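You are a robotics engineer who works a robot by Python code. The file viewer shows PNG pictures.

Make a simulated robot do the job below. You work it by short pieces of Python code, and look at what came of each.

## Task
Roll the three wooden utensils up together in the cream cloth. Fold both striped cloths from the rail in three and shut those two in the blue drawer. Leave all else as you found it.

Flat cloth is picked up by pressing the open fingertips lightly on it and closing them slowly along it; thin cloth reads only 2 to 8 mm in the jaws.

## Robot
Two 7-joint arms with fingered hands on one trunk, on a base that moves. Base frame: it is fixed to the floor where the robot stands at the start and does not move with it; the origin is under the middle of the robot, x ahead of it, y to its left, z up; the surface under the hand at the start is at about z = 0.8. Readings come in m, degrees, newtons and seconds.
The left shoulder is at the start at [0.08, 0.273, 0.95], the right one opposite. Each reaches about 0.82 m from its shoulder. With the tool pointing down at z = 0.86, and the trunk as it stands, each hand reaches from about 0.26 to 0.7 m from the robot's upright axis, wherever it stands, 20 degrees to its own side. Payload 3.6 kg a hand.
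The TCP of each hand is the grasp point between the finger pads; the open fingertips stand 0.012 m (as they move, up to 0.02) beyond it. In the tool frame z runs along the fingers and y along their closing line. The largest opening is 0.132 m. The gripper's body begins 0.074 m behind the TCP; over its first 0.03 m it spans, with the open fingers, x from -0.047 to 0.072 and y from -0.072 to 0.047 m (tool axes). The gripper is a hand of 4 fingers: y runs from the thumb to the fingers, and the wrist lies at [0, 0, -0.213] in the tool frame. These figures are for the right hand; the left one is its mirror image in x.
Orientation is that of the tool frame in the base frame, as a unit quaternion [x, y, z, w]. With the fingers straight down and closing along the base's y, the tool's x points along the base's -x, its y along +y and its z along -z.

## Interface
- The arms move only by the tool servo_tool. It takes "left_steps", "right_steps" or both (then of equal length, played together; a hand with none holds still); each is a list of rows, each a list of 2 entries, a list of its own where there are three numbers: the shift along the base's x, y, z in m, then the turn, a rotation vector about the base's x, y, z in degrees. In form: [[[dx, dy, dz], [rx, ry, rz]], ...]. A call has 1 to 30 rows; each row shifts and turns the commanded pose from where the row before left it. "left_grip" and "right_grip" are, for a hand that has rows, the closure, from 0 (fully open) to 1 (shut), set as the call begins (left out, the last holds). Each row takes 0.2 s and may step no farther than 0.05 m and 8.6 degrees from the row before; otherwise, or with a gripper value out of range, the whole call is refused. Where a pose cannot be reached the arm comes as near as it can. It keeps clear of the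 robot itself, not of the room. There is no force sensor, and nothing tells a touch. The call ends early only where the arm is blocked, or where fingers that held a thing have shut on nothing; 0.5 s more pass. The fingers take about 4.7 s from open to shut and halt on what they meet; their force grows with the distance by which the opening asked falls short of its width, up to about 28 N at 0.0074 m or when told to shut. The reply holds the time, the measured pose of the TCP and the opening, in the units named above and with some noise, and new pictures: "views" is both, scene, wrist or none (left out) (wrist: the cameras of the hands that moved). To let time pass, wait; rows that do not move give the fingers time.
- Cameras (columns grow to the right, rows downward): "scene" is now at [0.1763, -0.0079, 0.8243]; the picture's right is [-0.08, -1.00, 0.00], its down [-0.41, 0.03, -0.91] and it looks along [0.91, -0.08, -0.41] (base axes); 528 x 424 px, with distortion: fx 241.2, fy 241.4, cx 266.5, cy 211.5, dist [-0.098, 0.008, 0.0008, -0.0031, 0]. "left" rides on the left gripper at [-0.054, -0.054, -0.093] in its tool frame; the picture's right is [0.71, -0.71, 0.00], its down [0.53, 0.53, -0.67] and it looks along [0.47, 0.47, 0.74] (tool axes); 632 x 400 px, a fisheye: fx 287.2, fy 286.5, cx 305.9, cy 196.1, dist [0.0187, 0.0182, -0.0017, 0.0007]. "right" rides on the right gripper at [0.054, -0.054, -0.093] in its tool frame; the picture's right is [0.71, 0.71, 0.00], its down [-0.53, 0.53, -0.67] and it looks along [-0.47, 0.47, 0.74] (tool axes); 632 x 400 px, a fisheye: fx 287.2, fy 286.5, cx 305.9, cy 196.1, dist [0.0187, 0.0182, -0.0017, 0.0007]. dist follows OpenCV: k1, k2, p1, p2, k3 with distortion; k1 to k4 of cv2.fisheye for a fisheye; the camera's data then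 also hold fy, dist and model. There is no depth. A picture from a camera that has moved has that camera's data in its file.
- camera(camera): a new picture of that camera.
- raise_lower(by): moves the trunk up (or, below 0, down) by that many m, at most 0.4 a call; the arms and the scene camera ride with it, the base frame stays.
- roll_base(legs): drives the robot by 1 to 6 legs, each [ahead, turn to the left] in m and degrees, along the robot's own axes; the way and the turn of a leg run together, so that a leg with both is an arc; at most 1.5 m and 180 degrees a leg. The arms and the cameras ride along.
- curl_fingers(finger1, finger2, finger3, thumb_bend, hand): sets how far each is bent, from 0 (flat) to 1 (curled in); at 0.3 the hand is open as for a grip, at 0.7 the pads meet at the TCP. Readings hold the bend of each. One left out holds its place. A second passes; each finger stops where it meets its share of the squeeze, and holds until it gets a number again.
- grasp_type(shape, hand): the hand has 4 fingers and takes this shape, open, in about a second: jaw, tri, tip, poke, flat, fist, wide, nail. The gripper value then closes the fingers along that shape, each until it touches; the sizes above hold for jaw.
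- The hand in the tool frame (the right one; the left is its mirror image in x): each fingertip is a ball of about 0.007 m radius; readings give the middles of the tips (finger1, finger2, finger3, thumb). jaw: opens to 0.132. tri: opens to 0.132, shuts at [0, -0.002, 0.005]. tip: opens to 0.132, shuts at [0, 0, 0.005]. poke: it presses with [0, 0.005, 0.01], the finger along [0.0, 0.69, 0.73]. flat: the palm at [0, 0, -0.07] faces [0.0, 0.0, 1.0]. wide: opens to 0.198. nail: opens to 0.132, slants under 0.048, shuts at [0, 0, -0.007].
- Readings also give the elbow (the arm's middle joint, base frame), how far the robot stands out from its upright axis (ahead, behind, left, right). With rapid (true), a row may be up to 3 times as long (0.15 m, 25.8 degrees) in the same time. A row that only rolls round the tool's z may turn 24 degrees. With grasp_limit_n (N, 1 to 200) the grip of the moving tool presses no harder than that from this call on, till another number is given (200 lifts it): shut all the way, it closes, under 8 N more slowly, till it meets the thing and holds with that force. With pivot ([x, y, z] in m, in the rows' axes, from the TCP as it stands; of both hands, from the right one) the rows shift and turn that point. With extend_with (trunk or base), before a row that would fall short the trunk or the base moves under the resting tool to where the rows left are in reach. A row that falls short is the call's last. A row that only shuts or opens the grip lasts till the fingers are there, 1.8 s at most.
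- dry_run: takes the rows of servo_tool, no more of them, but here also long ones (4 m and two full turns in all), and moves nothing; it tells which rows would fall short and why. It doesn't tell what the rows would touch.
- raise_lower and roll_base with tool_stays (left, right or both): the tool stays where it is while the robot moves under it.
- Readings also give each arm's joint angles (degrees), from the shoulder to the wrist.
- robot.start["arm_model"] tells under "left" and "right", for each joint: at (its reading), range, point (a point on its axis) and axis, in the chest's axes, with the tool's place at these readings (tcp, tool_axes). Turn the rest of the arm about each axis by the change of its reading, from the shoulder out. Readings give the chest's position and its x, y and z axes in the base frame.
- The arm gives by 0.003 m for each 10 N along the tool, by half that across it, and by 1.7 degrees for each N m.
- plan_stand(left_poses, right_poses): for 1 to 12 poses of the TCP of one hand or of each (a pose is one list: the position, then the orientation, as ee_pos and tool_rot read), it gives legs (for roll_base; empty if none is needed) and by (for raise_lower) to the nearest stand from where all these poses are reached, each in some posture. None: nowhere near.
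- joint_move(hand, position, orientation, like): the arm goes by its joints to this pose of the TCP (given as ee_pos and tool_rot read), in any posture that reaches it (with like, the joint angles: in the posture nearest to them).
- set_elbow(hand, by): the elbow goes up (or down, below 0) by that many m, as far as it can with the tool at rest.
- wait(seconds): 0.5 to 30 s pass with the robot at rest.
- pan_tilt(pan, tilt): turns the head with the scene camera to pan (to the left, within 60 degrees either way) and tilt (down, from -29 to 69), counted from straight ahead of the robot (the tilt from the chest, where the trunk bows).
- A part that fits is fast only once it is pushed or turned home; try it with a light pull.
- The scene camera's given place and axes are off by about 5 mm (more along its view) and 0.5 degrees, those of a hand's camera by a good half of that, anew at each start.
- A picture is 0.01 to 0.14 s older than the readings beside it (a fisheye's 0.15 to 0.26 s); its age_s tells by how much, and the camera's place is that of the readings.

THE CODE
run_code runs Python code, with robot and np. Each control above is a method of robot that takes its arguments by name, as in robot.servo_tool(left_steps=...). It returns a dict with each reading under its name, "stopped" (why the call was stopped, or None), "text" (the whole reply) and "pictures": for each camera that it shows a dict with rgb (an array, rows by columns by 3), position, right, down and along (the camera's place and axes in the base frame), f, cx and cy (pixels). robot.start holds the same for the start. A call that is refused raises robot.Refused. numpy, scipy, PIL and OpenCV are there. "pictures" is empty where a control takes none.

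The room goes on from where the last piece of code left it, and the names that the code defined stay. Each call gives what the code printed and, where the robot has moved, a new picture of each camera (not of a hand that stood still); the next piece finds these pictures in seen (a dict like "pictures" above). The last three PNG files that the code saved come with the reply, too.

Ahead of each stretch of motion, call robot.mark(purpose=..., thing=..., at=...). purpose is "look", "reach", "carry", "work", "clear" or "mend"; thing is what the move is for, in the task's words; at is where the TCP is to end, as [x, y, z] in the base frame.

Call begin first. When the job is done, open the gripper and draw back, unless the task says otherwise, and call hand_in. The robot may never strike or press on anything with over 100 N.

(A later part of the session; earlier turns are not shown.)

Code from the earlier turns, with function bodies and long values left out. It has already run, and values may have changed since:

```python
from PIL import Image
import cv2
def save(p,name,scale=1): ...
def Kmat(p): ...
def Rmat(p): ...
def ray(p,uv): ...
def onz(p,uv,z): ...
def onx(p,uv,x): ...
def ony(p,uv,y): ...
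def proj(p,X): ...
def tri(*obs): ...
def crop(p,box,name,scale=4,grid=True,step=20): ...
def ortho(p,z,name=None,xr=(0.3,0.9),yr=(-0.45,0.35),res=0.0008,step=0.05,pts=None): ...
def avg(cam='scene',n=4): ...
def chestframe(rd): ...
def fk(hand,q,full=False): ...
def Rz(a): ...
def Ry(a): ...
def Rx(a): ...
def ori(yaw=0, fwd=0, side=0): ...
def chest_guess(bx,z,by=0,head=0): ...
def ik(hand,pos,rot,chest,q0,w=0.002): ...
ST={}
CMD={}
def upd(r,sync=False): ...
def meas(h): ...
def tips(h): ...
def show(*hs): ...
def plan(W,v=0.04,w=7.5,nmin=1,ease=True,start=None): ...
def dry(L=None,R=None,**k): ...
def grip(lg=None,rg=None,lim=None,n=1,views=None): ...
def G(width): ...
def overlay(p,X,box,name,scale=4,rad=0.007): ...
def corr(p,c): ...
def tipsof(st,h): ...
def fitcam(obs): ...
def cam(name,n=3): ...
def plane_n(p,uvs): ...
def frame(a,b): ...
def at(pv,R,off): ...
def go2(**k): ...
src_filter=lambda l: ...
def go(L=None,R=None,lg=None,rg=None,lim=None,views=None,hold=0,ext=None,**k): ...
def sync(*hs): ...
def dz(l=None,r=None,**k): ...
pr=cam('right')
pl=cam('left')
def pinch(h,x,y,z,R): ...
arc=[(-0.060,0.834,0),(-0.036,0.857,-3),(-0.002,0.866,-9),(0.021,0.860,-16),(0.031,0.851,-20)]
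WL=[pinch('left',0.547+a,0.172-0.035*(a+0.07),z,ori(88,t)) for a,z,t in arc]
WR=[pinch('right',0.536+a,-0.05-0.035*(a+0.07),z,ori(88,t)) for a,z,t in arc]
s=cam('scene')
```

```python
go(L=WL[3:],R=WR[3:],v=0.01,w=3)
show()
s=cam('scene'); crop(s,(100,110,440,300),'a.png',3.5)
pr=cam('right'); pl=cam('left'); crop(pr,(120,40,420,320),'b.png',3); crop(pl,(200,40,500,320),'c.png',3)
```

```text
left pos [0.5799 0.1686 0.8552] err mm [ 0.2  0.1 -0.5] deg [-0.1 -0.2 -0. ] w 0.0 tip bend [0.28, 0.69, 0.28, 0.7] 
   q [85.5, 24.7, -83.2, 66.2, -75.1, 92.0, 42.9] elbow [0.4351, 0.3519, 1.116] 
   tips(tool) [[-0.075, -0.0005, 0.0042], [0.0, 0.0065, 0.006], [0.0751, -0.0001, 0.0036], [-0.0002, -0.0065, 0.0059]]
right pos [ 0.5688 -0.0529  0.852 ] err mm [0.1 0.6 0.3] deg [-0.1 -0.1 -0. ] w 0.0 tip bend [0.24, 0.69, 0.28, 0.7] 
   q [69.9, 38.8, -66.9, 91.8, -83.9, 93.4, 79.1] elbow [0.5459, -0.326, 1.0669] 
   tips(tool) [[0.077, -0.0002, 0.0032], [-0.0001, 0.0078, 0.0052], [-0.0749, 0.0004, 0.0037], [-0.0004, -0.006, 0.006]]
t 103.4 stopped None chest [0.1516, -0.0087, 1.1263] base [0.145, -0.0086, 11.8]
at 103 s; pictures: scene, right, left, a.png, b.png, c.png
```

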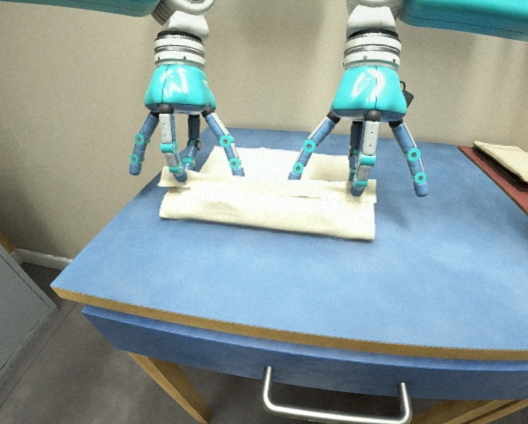

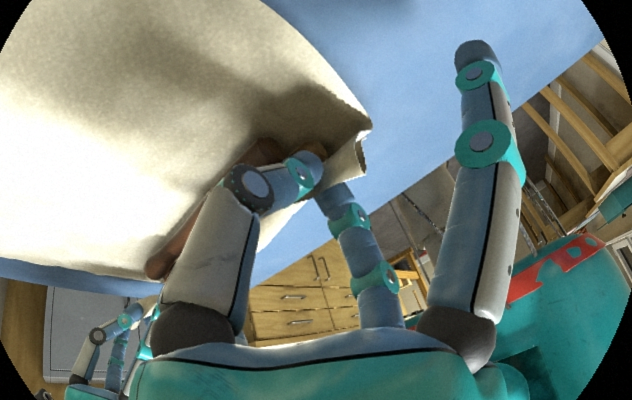

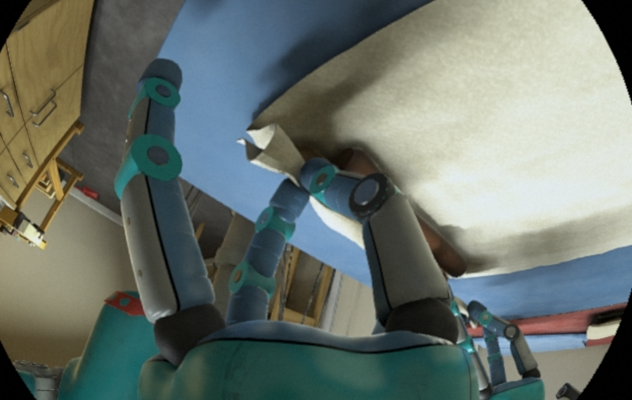

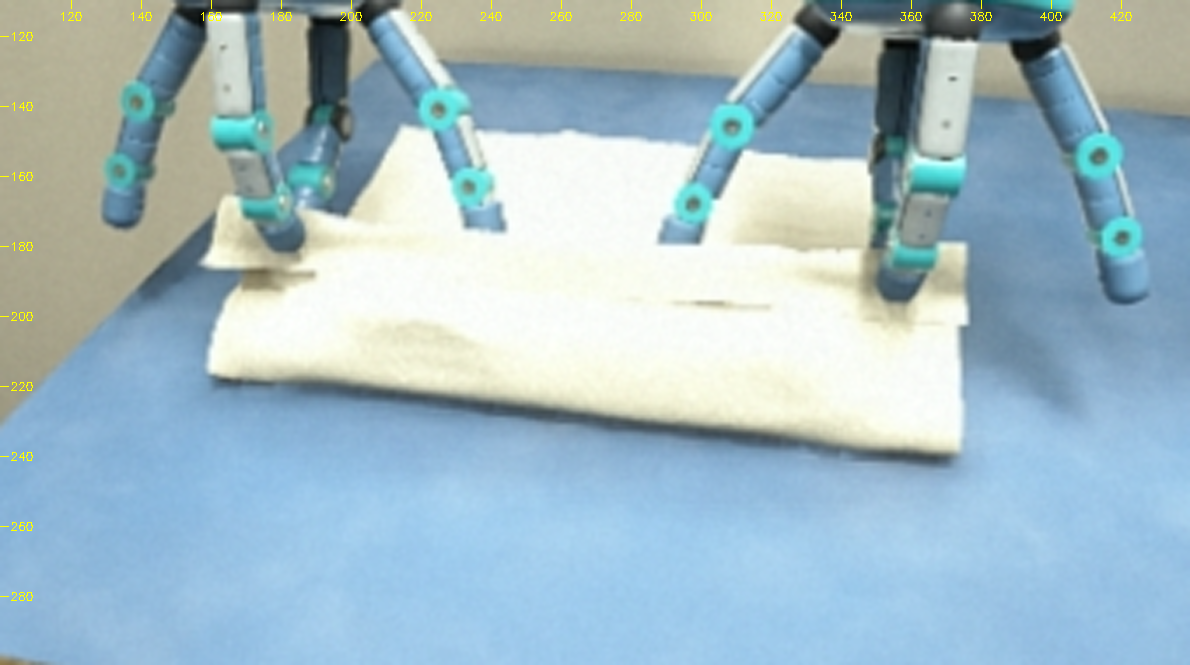

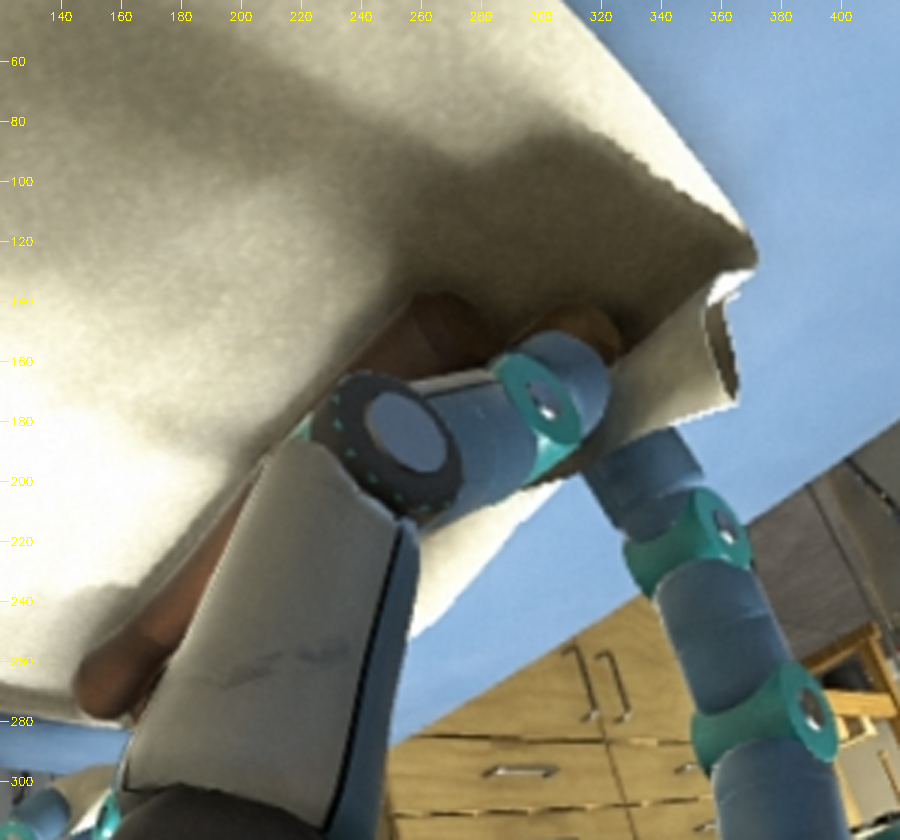

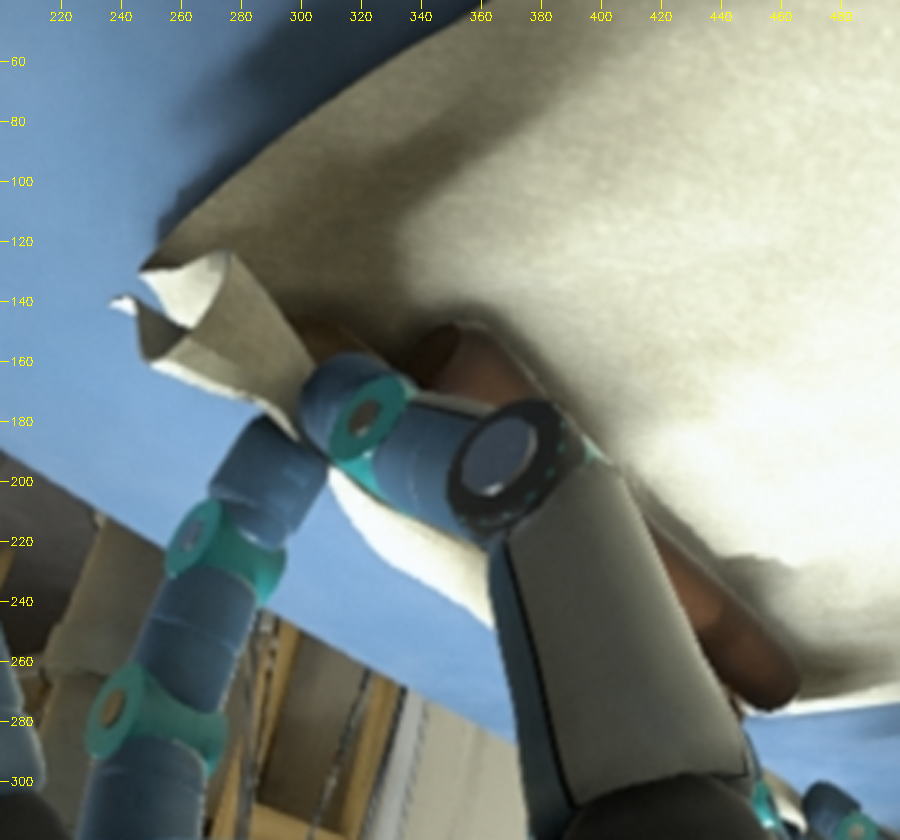

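```python
print('bight back',onz(s,[(160,217),(220,222),(300,231),(373,239)],0.803))
print('muddler R end',tri((pr,(268,152)),(pl,(457,266))),'L end',tri((pr,(157,268)),(pl,(351,160))))
print('muddler on z',onz(pr,[(268,152),(157,268)],0.811),onz(pl,[(351,160),(457,266)],0.815))
print('spurtle ends',onz(pr,[(311,155)],0.809),onz(pl,[(305,158)],0.813))
print('right bight tip',tri((pr,(372,128)),(s,(373,237))),'left',tri((pl,(247,130)),(s,(160,215))))
```

```text
bight back [[ 0.5371  0.1969  0.803 ]
 [ 0.5385  0.1114  0.803 ]
 [ 0.5353  0.0059  0.803 ]
 [ 0.5324 -0.0854  0.803 ]]
muddler R end (array([ 0.5651, -0.0305,  0.8108]), [0.0001, 0.0001]) L end (array([0.5679, 0.1368, 0.8075]), [0.0015, 0.0015])
muddler on z [[ 0.5654 -0.0307  0.811 ]
 [ 0.5686  0.1313  0.811 ]] [[ 0.5762  0.1431  0.815 ]
 [ 0.5688 -0.0211  0.815 ]]
spurtle ends [ 0.5397 -0.0399  0.809 ] [0.5524 0.1583 0.813 ]
right bight tip (array([ 0.5262, -0.0788,  0.8124]), [0.0026, 0.0026]) left (array([0.5357, 0.1941, 0.808 ]), [0.0005, 0.0005])
at 103 s; pictures: none, as the robot has not moved
```

```python
def both(arc,xl=0.547,xr=0.536):
    return ([pinch('left',xl+a,0.172-0.035*(a+0.07),z,ori(88,t)) for a,z,t in arc],[pinch('right',xr+a,-0.05-0.035*(a+0.07),z,ori(88,t)) for a,z,t in arc])
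WL,WR=both([(0.043,0.840,-22)])
go(L=WL,R=WR,v=0.006,w=3)
robot.mark(purpose="clear",thing="near edge of the cream cloth",at=[0.62,-0.055,0.87])
WL,WR=both([(0.052,0.836,-20)])
go(L=WL,R=WR,lg=G(0.022),rg=G(0.022),v=0.003,nmin=4,ease=False)
WL,WR=both([(0.075,0.829,-12),(0.092,0.838,-4),(0.09,0.875,0)])
go(L=WL,R=WR,v=0.012,w=4)
show()
s=cam('scene'); crop(s,(100,110,440,300),'a.png',3.5)
pr=cam('right'); pl=cam('left'); save(pr,'b.png',1.6); save(pl,'c.png',1.6)
```

```text
left pos [0.637  0.1659 0.8796] err mm [ 0.  -0.5 -0.4] deg [ 0.1  0.2 -0.3] w 0.023 tip bend [0.06, 0.63, 0.06, 0.63] 
   q [89.6, 28.4, -83.9, 73.3, -85.8, 79.7, 47.9] elbow [0.4329, 0.3642, 1.1449] 
   tips(tool) [[-0.0963, -0.0005, -0.0092], [-0.0006, 0.0179, 0.0045], [0.0961, 0.0003, -0.0086], [-0.0001, -0.0165, 0.0056]]
right pos [ 0.6262 -0.0555  0.8764] err mm [0.2 0.1 0.4] deg [0.2 0.2 0.1] w 0.0235 tip bend [0.07, 0.63, 0.06, 0.63] 
   q [74.8, 42.4, -68.5, 97.4, -97.6, 89.3, 82.5] elbow [0.5509, -0.3349, 1.098] 
   tips(tool) [[0.0935, -0.0002, -0.007], [0.0006, 0.0184, 0.0051], [-0.0962, -0.0001, -0.0104], [0.0, -0.0179, 0.0055]]
t 108.1 stopped None chest [0.1514, -0.0087, 1.1263] base [0.1451, -0.0086, 11.8]
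at 108 s; pictures: scene, right, left, a.png, b.png, c.png
```

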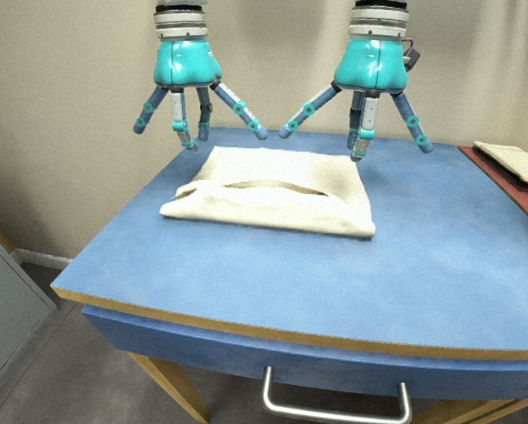

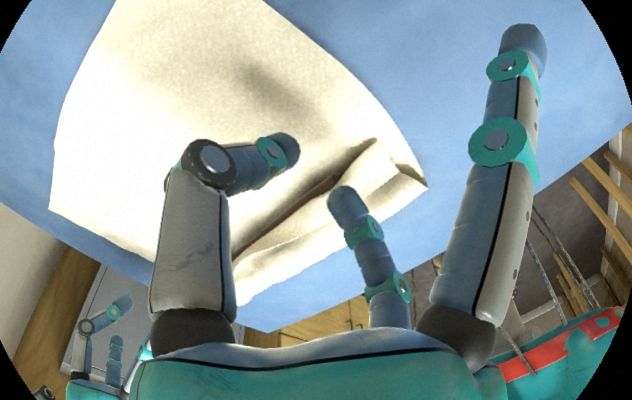

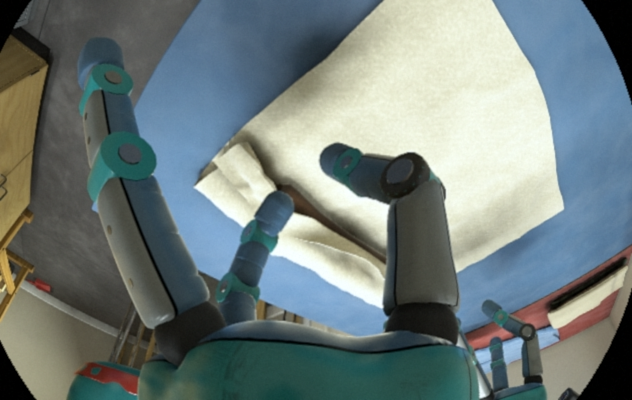

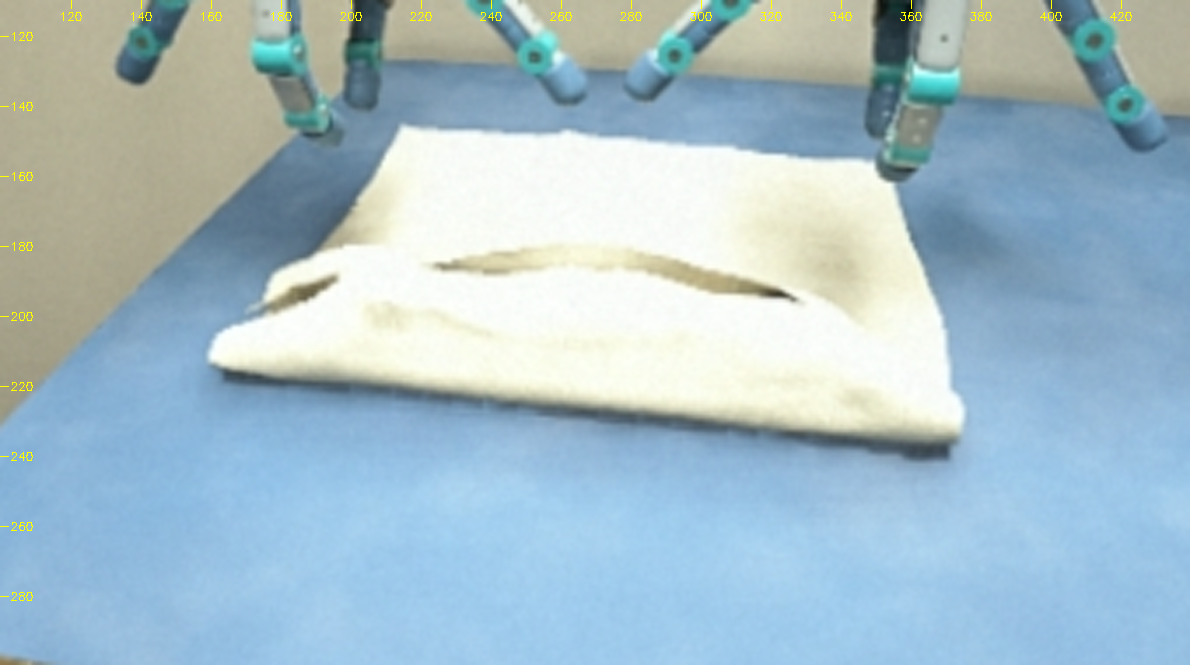

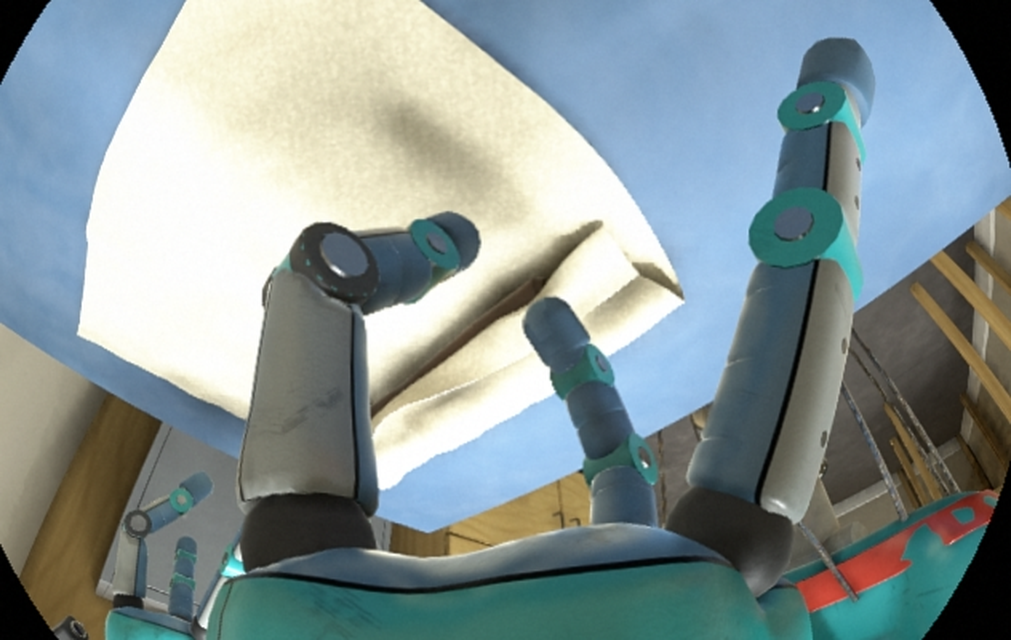

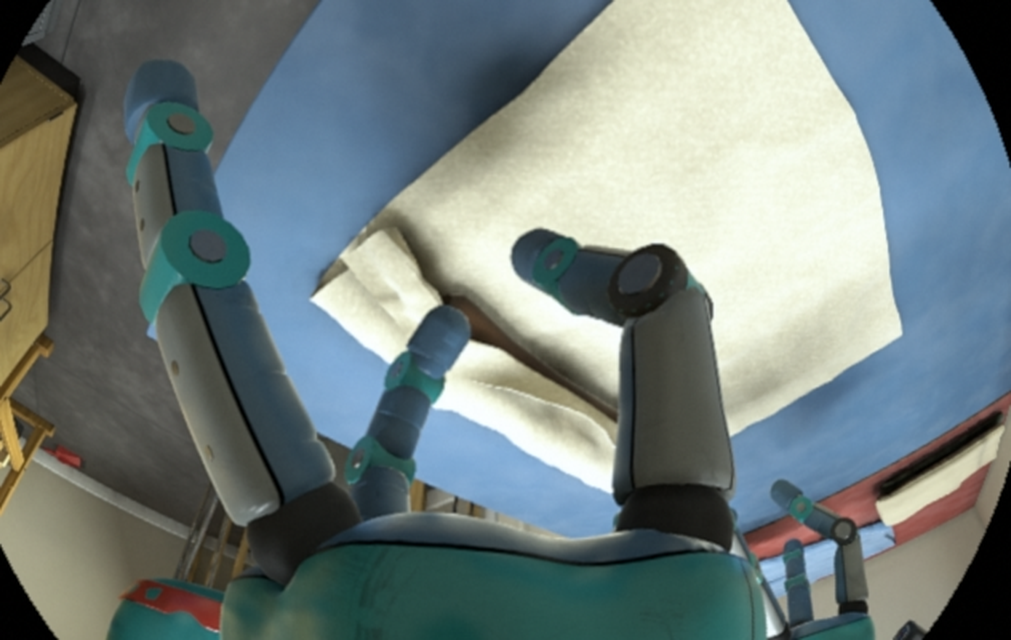

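```python
pr=cam('right',6); pl=cam('left',6); s=cam('scene',6)
def enh(p,lo=120):
    q=dict(p); x=p['rgb'].astype(float); q['rgb']=np.clip((x/255)**2.5*255,0,255).astype(np.uint8); return q
crop(enh(pr),(210,110,450,320),'a.png',5); crop(enh(pl),(180,110,420,320),'b.png',5); crop(enh(s),(150,160,390,250),'c.png',5.5)
```

```text
at 108 s; pictures: a.png, b.png, c.png
```

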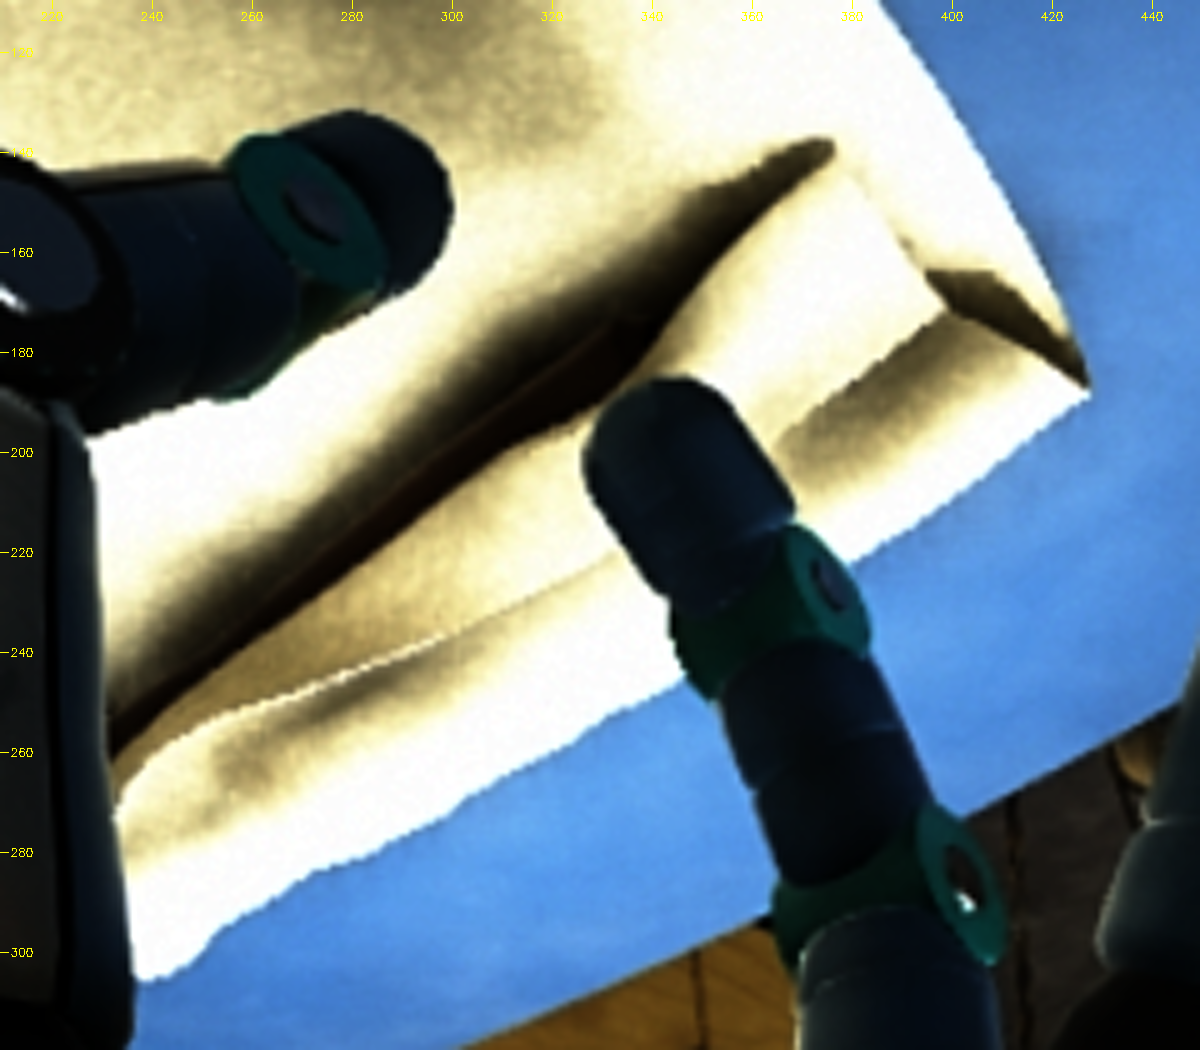

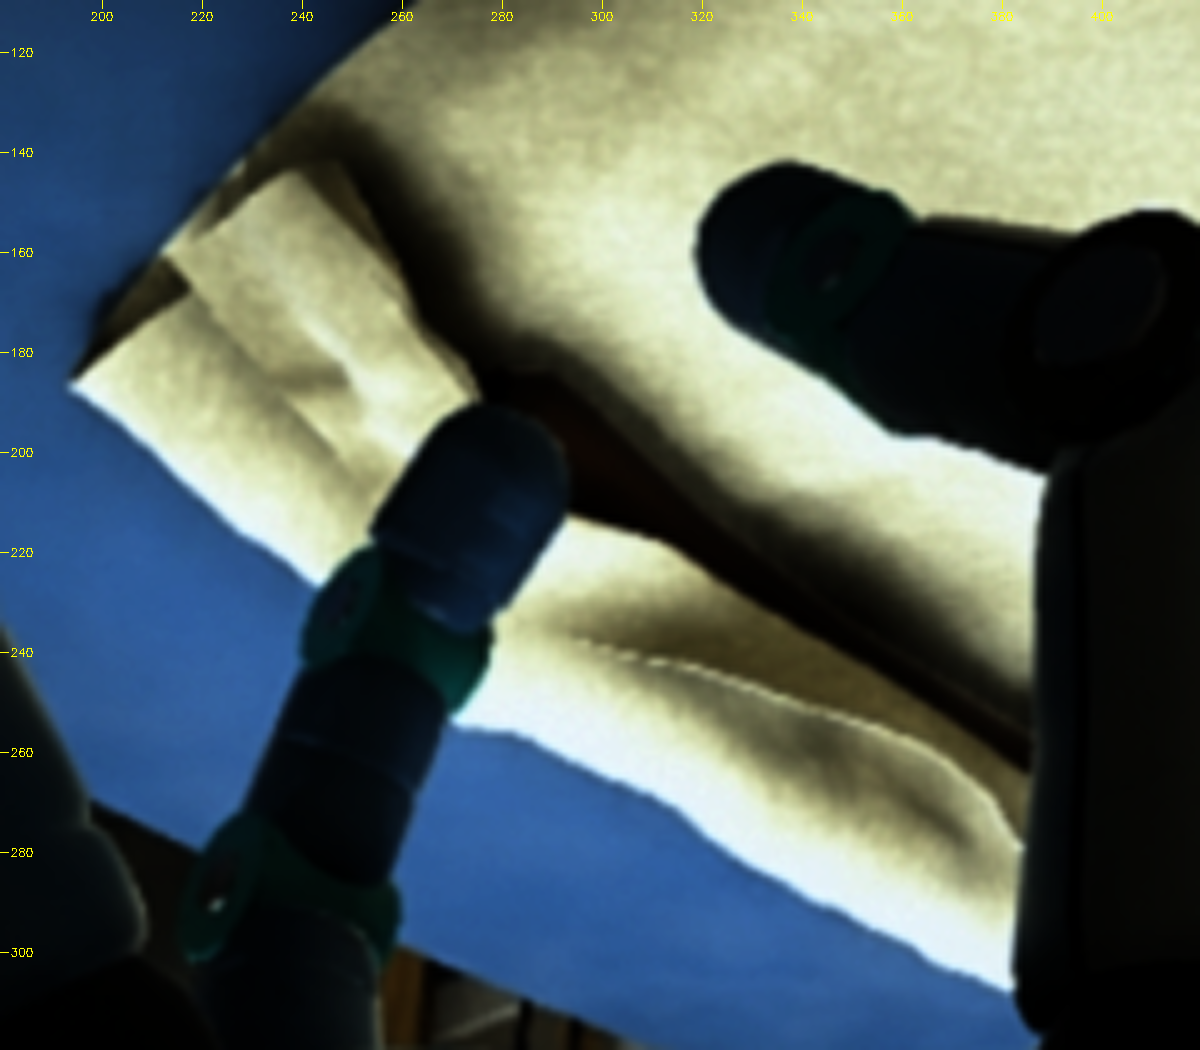

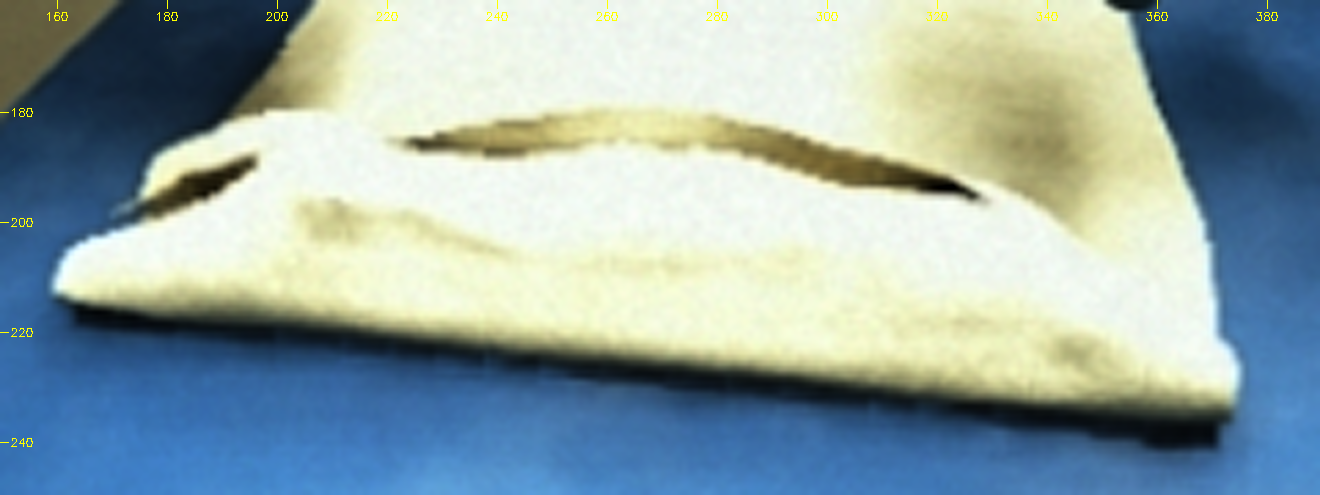

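```python
print('muddler front R',onz(pr,[(325,177),(282,211),(250,240)],0.812),'L',onz(pl,[(298,189),(330,222),(370,250)],0.816))
print('fold R',onz(pr,[(310,199),(280,222),(255,240)],0.826),'L',onz(pl,[(312,218),(345,240),(375,258)],0.83))
print('hem top',tri((s,(262,179.5)),(pr,(252,253)),(pl,(358,257))))
print('bight',tri((pr,(428,188)),(s,(374.5,233))),tri((pl,(194,187)),(s,(159.5,211))))
print('back foot',onz(s,[(165,218),(220,222),(300,232),(370,240)],0.802))
print('far corners',onz(s,[(214.5,145),(357,155)],0.803),onz(pr,[(49,208)],0.80),onz(pl,[(563,208)],0.804))
ch=(np.array(ST['chest position']),np.array(ST['chest axes']).T)
for yawin in (0,20):
  for x in (0.56,0.72,0.8):
    for h,y,yw in (('right',0.0,45),('left',0.115,135)):
        R_=Rz(yawin if h=='right' else -yawin)*ori(yw,78)
        q,e,ea=ik(h,(x,y,0.865),R_,ch,ST[h+'_joint angles']); T,A,pts,ax=fk(h,q,True)
        print(yawin,x,h,q.round(),round(e,4),round(ea,1),'elbow',(ch[0]+ch[1]@pts[3]).round(2),'wrist',(ch[0]+ch[1]@pts[5]).round(2))
```

```text
muddler front R [[ 0.5872 -0.029   0.812 ]
 [ 0.5877  0.0164  0.812 ]
 [ 0.5853  0.0627  0.812 ]] L [[0.5944 0.1344 0.816 ]
 [0.5861 0.0926 0.816 ]
 [0.5849 0.0383 0.816 ]]
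fold R [[ 0.5896 -0.0163  0.826 ]
 [ 0.5899  0.0148  0.826 ]
 [ 0.5911  0.0444  0.826 ]] L [[0.5899 0.1165 0.83  ]
 [0.5895 0.0801 0.83  ]
 [0.5906 0.0419 0.83  ]]
hem top (array([0.5875, 0.0592, 0.8359]), [0.007, 0.0071, 0.0022])
bight (array([ 0.5276, -0.0793,  0.8177]), [0.0029, 0.0029]) (array([0.5385, 0.1939, 0.8127]), [0.0015, 0.0015])
back foot [[ 0.5372  0.1898  0.802 ]
 [ 0.5396  0.1119  0.802 ]
 [ 0.5345  0.0058  0.802 ]
 [ 0.5312 -0.0818  0.802 ]]
far corners [[ 0.7874  0.1981  0.803 ]
 [ 0.781  -0.1056  0.803 ]] [0.7709 0.2035 0.8   ] [ 0.7661 -0.1009  0.804 ]
0 0.56 right [  83.   18. -105.  117. -163.  114.  171.] 0.0247 12.7 elbow [ 0.55 -0.2   1.08] wrist [0.39 0.01 0.95]
0 0.56 left [  93.   15. -112.  118. -163.  103.  171.] 0.0185 14.5 elbow [0.45 0.3  1.13] wrist [0.37 0.07 0.96]
0 0.72 right [  87.   21. -110.   94. -163.   95.  171.] 0.0079 7.0 elbow [ 0.55 -0.21  1.11] wrist [0.52 0.02 0.93]
0 0.72 left [  96.   13. -117.   86. -163.   71.  171.] 0.011 10.5 elbow [0.45 0.28 1.14] wrist [0.53 0.08 0.94]
0 0.8 right [  88.   20. -113.   78. -163.   79.  171.] 0.0054 5.1 elbow [ 0.55 -0.2   1.11] wrist [0.6  0.01 0.93]
0 0.8 left [  94.    6. -120.   62. -163.   54.  171.] 0.0079 7.6 elbow [0.44 0.25 1.12] wrist [0.6  0.09 0.93]
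20 0.56 right [  89.   19. -111.  125. -163.  110.  171.] 0.0214 15.7 elbow [ 0.55 -0.19  1.11] wrist [ 0.37 -0.02  0.96]
20 0.56 left [ -12.  -13.  -23.  121. -163.   40.   13.] 0.0 0.0 elbow [0.09 0.19 0.83] wrist [0.36 0.19 0.91]
20 0.72 right [  96.   27. -118.  103. -163.   78.  171.] 0.0169 15.1 elbow [ 0.56 -0.23  1.16] wrist [ 0.53 -0.02  0.96]
20 0.72 left [  21.  -10.  -13.   89. -163.   33.   24.] 0.0 0.0 elbow [0.25 0.23 0.84] wrist [0.52 0.19 0.91]
20 0.8 right [  24.  -22.   15.   85. -163.   26.    4.] 0.0066 5.3 elbow [ 0.33 -0.14  0.86] wrist [ 0.61 -0.09  0.89]
20 0.8 left [  40.   -1.  -20.   66. -163.   21.   42.] 0.0 0.0 elbow [0.33 0.27 0.89] wrist [0.6  0.19 0.91]
at 108 s; pictures: none, as the robot has not moved
```

```python
def xsec(items,name,xr=(0.50,0.66),zr=(0.79,0.88),sc=7000,slope=0.045,y0=0.055):
    W_,H_=int((xr[1]-xr[0])*sc),int((zr[1]-zr[0])*sc); im=np.full((H_,W_,3),255,np.uint8)
    f=lambda x,z:(int((x-xr[0])*sc),int((zr[1]-z)*sc))
    for x in np.arange(round(xr[0],2),xr[1],0.01): cv2.line(im,f(x,zr[0]),f(x,zr[1]),(225,225,225),1); cv2.putText(im,'%.2f'%x,(f(x,0)[0]-14,H_-5),0,.4,(0,0,0),1)
    for z in np.arange(round(zr[0],2),zr[1],0.01): cv2.line(im,f(xr[0],z),f(xr[1],z),(225,225,225),1); cv2.putText(im,'%.2f'%z,(2,f(0,z)[1]),0,.4,(0,0,0),1)
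    for p,uvs,col,dzz in items:
        for u in uvs:
            a=onz(p,u,zr[0]-dzz); b=onz(p,u,zr[1]-dzz); m=onz(p,u,0.825)
            cv2.line(im,f(a[0]-slope*(a[1]-y0),zr[0]),f(b[0]-slope*(b[1]-y0),zr[1]),col,1,cv2.LINE_AA); 
            cv2.putText(im,'%.2f'%m[1],f(b[0]-slope*(b[1]-y0),zr[1]-0.003),0,.35,col,1)
    Image.fromarray(im).save(name)
xsec([(pr,[(345,247),(300,270),(270,286),(325,177),(282,211),(310,199),(280,222),(290,240),(260,250)],(255,0,0),0.004),
      (pl,[(275,254),(310,269),(345,291),(298,189),(330,222),(312,218),(345,240),(320,244),(350,254)],(0,150,0),0),
      (s,[(240,187.5),(265,185.5),(300,193),(240,182),(265,179),(300,185),(240,221),(300,228)],(0,0,255),0)],'a.png')
```

```text
at 108 s; pictures: a.png
```

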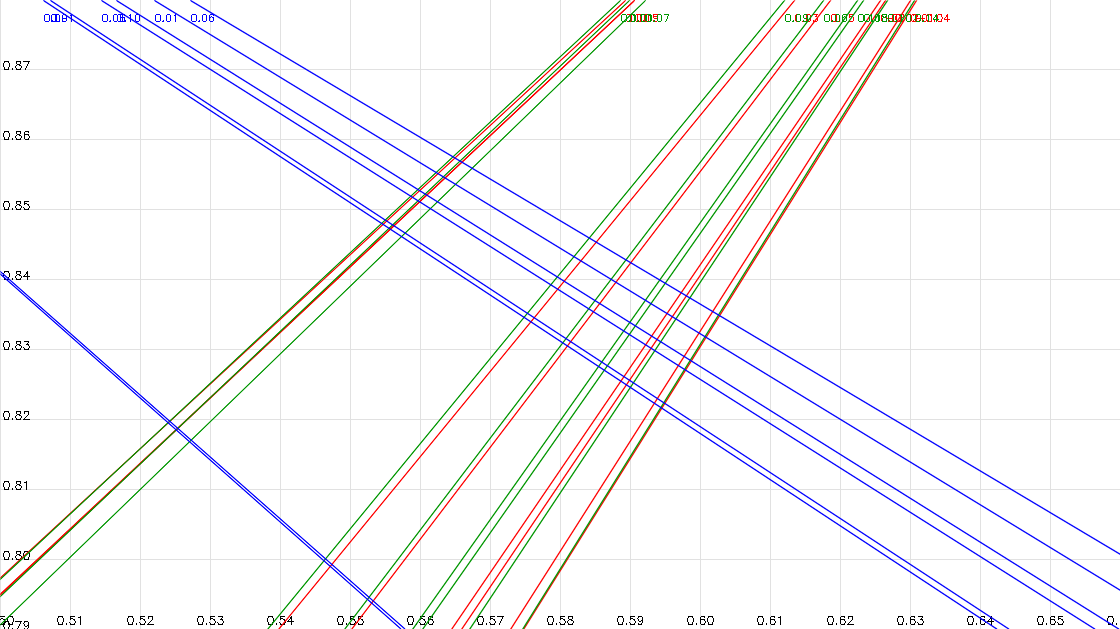

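```python
Pm,Rm=meas('right')
def intool(p,uv,axis,val):
    d=Rm.inv().apply(ray(p,uv)[0]); o=Rm.inv().apply(np.array(p['position'])-Pm); t=(val-o[axis])/d[axis]; return o+t*d
for nm,pip,dip in [('thumb .70',(254,188),(301,174)),('f2 .70',(378,281),(354,218)),('thumb .63',(214,160),(272,151)),('f2 .63',(402,290),(375,230)),('thumb .59',(198,156),(258,144)),('f2 .59',(410,293),(386,238)),('thumb .3',(159,141),(166,75)),('f2 .3',(421,308),(418,268))]:
    a=intool(pr,pip,0,0.0085); b=intool(pr,dip,0,0.0075); print(nm,'PIP',a[1:],'DIP',b[1:],'len',np.linalg.norm((a-b)[1:]).round(4),'ang',np.degrees(np.arctan2(abs(a[1])-abs(b[1]),b[2]-a[2])).round(0))
for tl in (45,55):
  for x in (0.56,0.66,0.8):
    r=dry(L=[((x,0.113,0.86),Rx(-3)*ori(88,tl))],R=[((x,-0.002,0.86),Rx(3)*ori(88,tl))])
```

```text
thumb .70 PIP [-0.0318 -0.035 ] DIP [-0.0142 -0.012 ] len 0.0289 ang 37.0
f2 .70 PIP [ 0.0223 -0.0398] DIP [ 0.0148 -0.0135] len 0.0273 ang 16.0
thumb .63 PIP [-0.0444 -0.035 ] DIP [-0.0275 -0.0118] len 0.0287 ang 36.0
f2 .63 PIP [ 0.0407 -0.0369] DIP [ 0.0303 -0.0104] len 0.0285 ang 21.0
thumb .59 PIP [-0.0484 -0.0372] DIP [-0.0331 -0.0137] len 0.028 ang 33.0
f2 .59 PIP [ 0.0482 -0.0358] DIP [ 0.0394 -0.0098] len 0.0274 ang 19.0
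thumb .3 PIP [-0.0579 -0.0408] DIP [-0.0685 -0.0141] len 0.0288 ang -22.0
f2 .3 PIP [ 0.0564 -0.0405] DIP [ 0.0697 -0.0131] len 0.0305 ang -26.0
rows 8 every row is in reach
left fingertips at the last pose, as now bent (base frame): [[0.557, 0.209, 0.864], [0.551, 0.113, 0.843], [0.551, 0.018, 0.869], [0.576, 0.113, 0.868]]
right fingertips at the last pose, as now bent (base frame): [[0.553, -0.096, 0.857], [0.551, 0.0, 0.844], [0.555, 0.094, 0.874], [0.576, -0.003, 0.869]]
rows 8 every row is in reach
left fingertips at the last pose, as now bent (base frame): [[0.656, 0.209, 0.864], [0.651, 0.113, 0.843], [0.651, 0.018, 0.869], [0.676, 0.113, 0.868]]
right fingertips at the last pose, as now bent (base frame): [[0.652, -0.096, 0.857], [0.65, 0.0, 0.844], [0.655, 0.094, 0.874], [0.676, -0.003, 0.869]]
rows 8 every row is in reach
left fingertips at the last pose, as now bent (base frame): [[0.797, 0.209, 0.864], [0.791, 0.113, 0.843], [0.791, 0.018, 0.869], [0.816, 0.113, 0.868]]
right fingertips at the last pose, as now bent (base frame): [[0.793, -0.096, 0.857], [0.791, 0.0, 0.844], [0.795, 0.094, 0.874], [0.816, -0.003, 0.869]]
rows 9 every row is in reach
left fingertips at the last pose, as now bent (base frame): [[0.555, 0.209, 0.862], [0.554, 0.113, 0.842], [0.551, 0.017, 0.867], [0.574, 0.113, 0.871]]
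right fingertips at the last pose, as now bent (base frame): [[0.552, -0.096, 0.856], [0.554, 0.0, 0.842], [0.554, 0.093, 0.873], [0.574, -0.003, 0.871]]
rows 9 every row is in reach
left fingertips at the last pose, as now bent (base frame): [[0.655, 0.209, 0.862], [0.654, 0.113, 0.842], [0.651, 0.017, 0.867], [0.674, 0.113, 0.871]]
right fingertips at the last pose, as now bent (base frame): [[0.652, -0.096, 0.856], [0.654, 0.0, 0.842], [0.654, 0.093, 0.873], [0.674, -0.003, 0.871]]
rows 9 every row is in reach
left fingertips at the last pose, as now bent (base frame): [[0.795, 0.209, 0.862], [0.794, 0.113, 0.842], [0.791, 0.017, 0.867], [0.814, 0.113, 0.871]]
right fingertips at the last pose, as now bent (base frame): [[0.792, -0.096, 0.856], [0.793, 0.0, 0.842], [0.793, 0.093, 0.873], [0.814, -0.003, 0.871]]
at 108 s; pictures: scene
```

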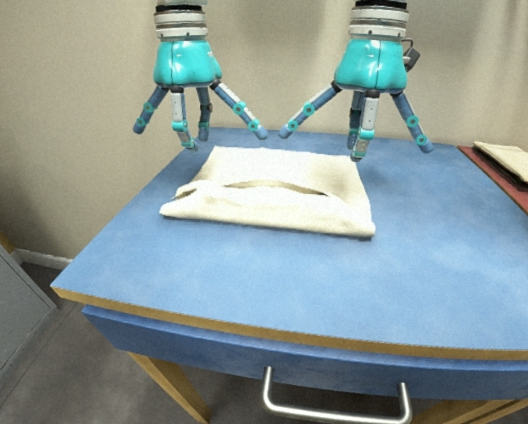

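```python
robot.mark(purpose="work",thing="cream cloth: smooth its hem down in front of the utensils",at=[0.615,-0.008,0.82])
for h in('left','right'): upd(robot.curl_fingers(hand=h,finger1=0.55,finger2=0.67,finger3=0.55,thumb_bend=0.42))
sync(); show()
DZ={'left':0.0,'right':-0.004}; DX={'left':0.0,'right':0.0}
def f2pose(h,x,z,tilt,y,splay=3,yaw=87.5):
    R=Rx(-splay if h=='left' else splay)*ori(yaw,tilt); off=np.array(F2[h])
    return (np.array([x+0.045*(y-0.055)+DX[h],y,z+DZ[h]])-R.apply(off),R)
F2={h:ST[h+'_fingertips'][1] for h in('left','right')}
def path2(pts,yl=0.119,yr=-0.009,**k):
    return dict(L=[f2pose('left',x,z,t,yl,**k) for x,z,t in pts],R=[f2pose('right',x,z,t,yr,**k) for x,z,t in pts])
wipe=[(0.565,0.868,0),(0.555,0.857,0),(0.567,0.849,0),(0.580,0.840,0),(0.592,0.833,0),(0.603,0.824,0),(0.613,0.816,0),(0.622,0.835,3),(0.61,0.868,15)]
dry(**path2(wipe,splay=1),v=0.012)
```

```text
left pos [0.6372 0.1659 0.8794] err mm [0. 0. 0.] deg [ 0.1  0.2 -0.2] w 0.0549 fingers bend [0.46, 0.67, 0.49, 0.43] 
   q [89.6, 28.4, -83.9, 73.2, -85.7, 79.7, 47.8] elbow [0.4329, 0.3642, 1.1449] 
   tips(tool) [[-0.0448, -0.0005, 0.0095], [0.0, 0.0111, 0.0042], [0.0398, 0.0, 0.0091], [-0.0001, -0.0534, 0.0048]]
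right pos [ 0.6263 -0.0555  0.8759] err mm [0. 0. 0.] deg [0.  0.3 0.1] w 0.0689 fingers bend [0.33, 0.67, 0.34, 0.44] 
   q [74.8, 42.4, -68.6, 97.4, -97.6, 89.3, 82.5] elbow [0.5509, -0.3349, 1.098] 
   tips(tool) [[0.065, 0.0001, 0.01], [0.0004, 0.0118, 0.0046], [-0.0661, 0.0012, 0.0085], [0.0003, -0.0517, 0.0049]]
t 110.7 stopped None chest [0.1516, -0.0086, 1.1263] base [0.1451, -0.0086, 11.8]
rows 20 every row is in reach
left fingertips at the last pose, as now bent (base frame): [[0.627, 0.164, 0.865], [0.612, 0.119, 0.867], [0.623, 0.079, 0.867], [0.675, 0.117, 0.884]]
right fingertips at the last pose, as now bent (base frame): [[0.617, -0.074, 0.86], [0.607, -0.008, 0.863], [0.622, 0.057, 0.865], [0.668, -0.011, 0.88]]
at 111 s; pictures: scene, right, left
```

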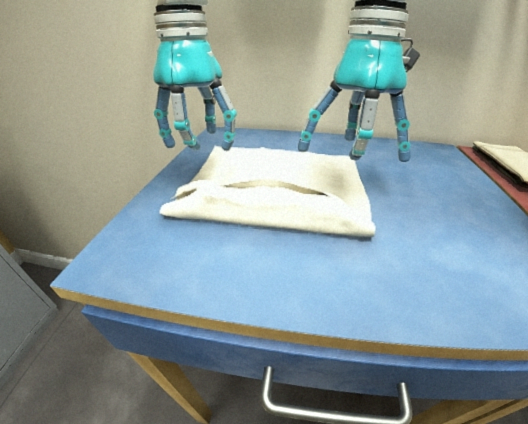

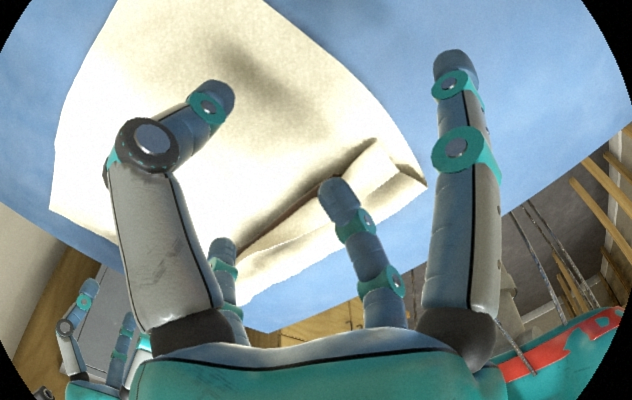

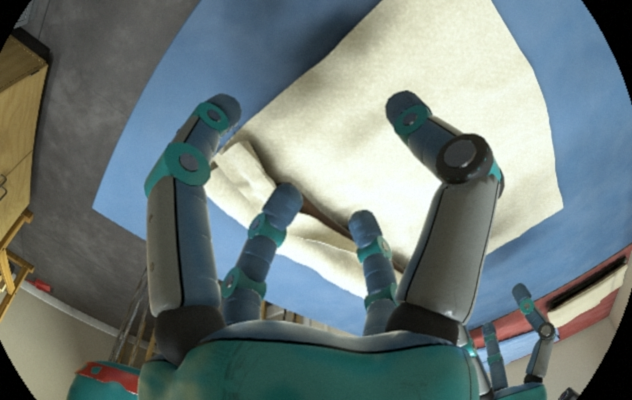

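```python
go(**path2(wipe,splay=1),v=[0.02,0.012,0.01,0.01,0.01,0.01,0.01,0.015,0.02],w=5)
show()
pr=cam('right',4); pl=cam('left',4); s=cam('scene',4)
crop(enh(pr),(180,90,460,320),'a.png',4); crop(enh(pl),(160,90,440,320),'b.png',4); crop(enh(s),(150,140,390,250),'c.png',5.5)
```

```text
left pos [0.623  0.1188 0.8751] err mm [0.5 0.2 0.2] deg [ 0.   0.1 -0.1] w 0.0465 fingers bend [0.55, 0.67, 0.55, 0.43] 
   q [91.9, 29.6, -88.4, 91.1, -101.3, 68.6, 69.2] elbow [0.432, 0.3671, 1.1571] 
   tips(tool) [[-0.0313, 0.0005, 0.005], [0.0, 0.0111, 0.0042], [0.0319, 0.0007, 0.0052], [-0.0001, -0.0534, 0.0048]]
right pos [ 0.6176 -0.0093  0.8718] err mm [ 0.3 -0.1  0.3] deg [-0.1  0.1  0.2] w 0.0462 fingers bend [0.55, 0.67, 0.55, 0.44] 
   q [77.3, 36.8, -73.6, 104.8, -113.6, 87.6, 97.7] elbow [0.556, -0.3021, 1.0981] 
   tips(tool) [[0.0315, 0.0005, 0.005], [0.0004, 0.0118, 0.0046], [-0.0319, 0.0002, 0.0055], [0.0001, -0.0532, 0.0049]]
t 114.9 stopped None chest [0.1516, -0.0085, 1.1262] base [0.1451, -0.0086, 11.8]
at 115 s; pictures: scene, right, left, a.png, b.png, c.png
```

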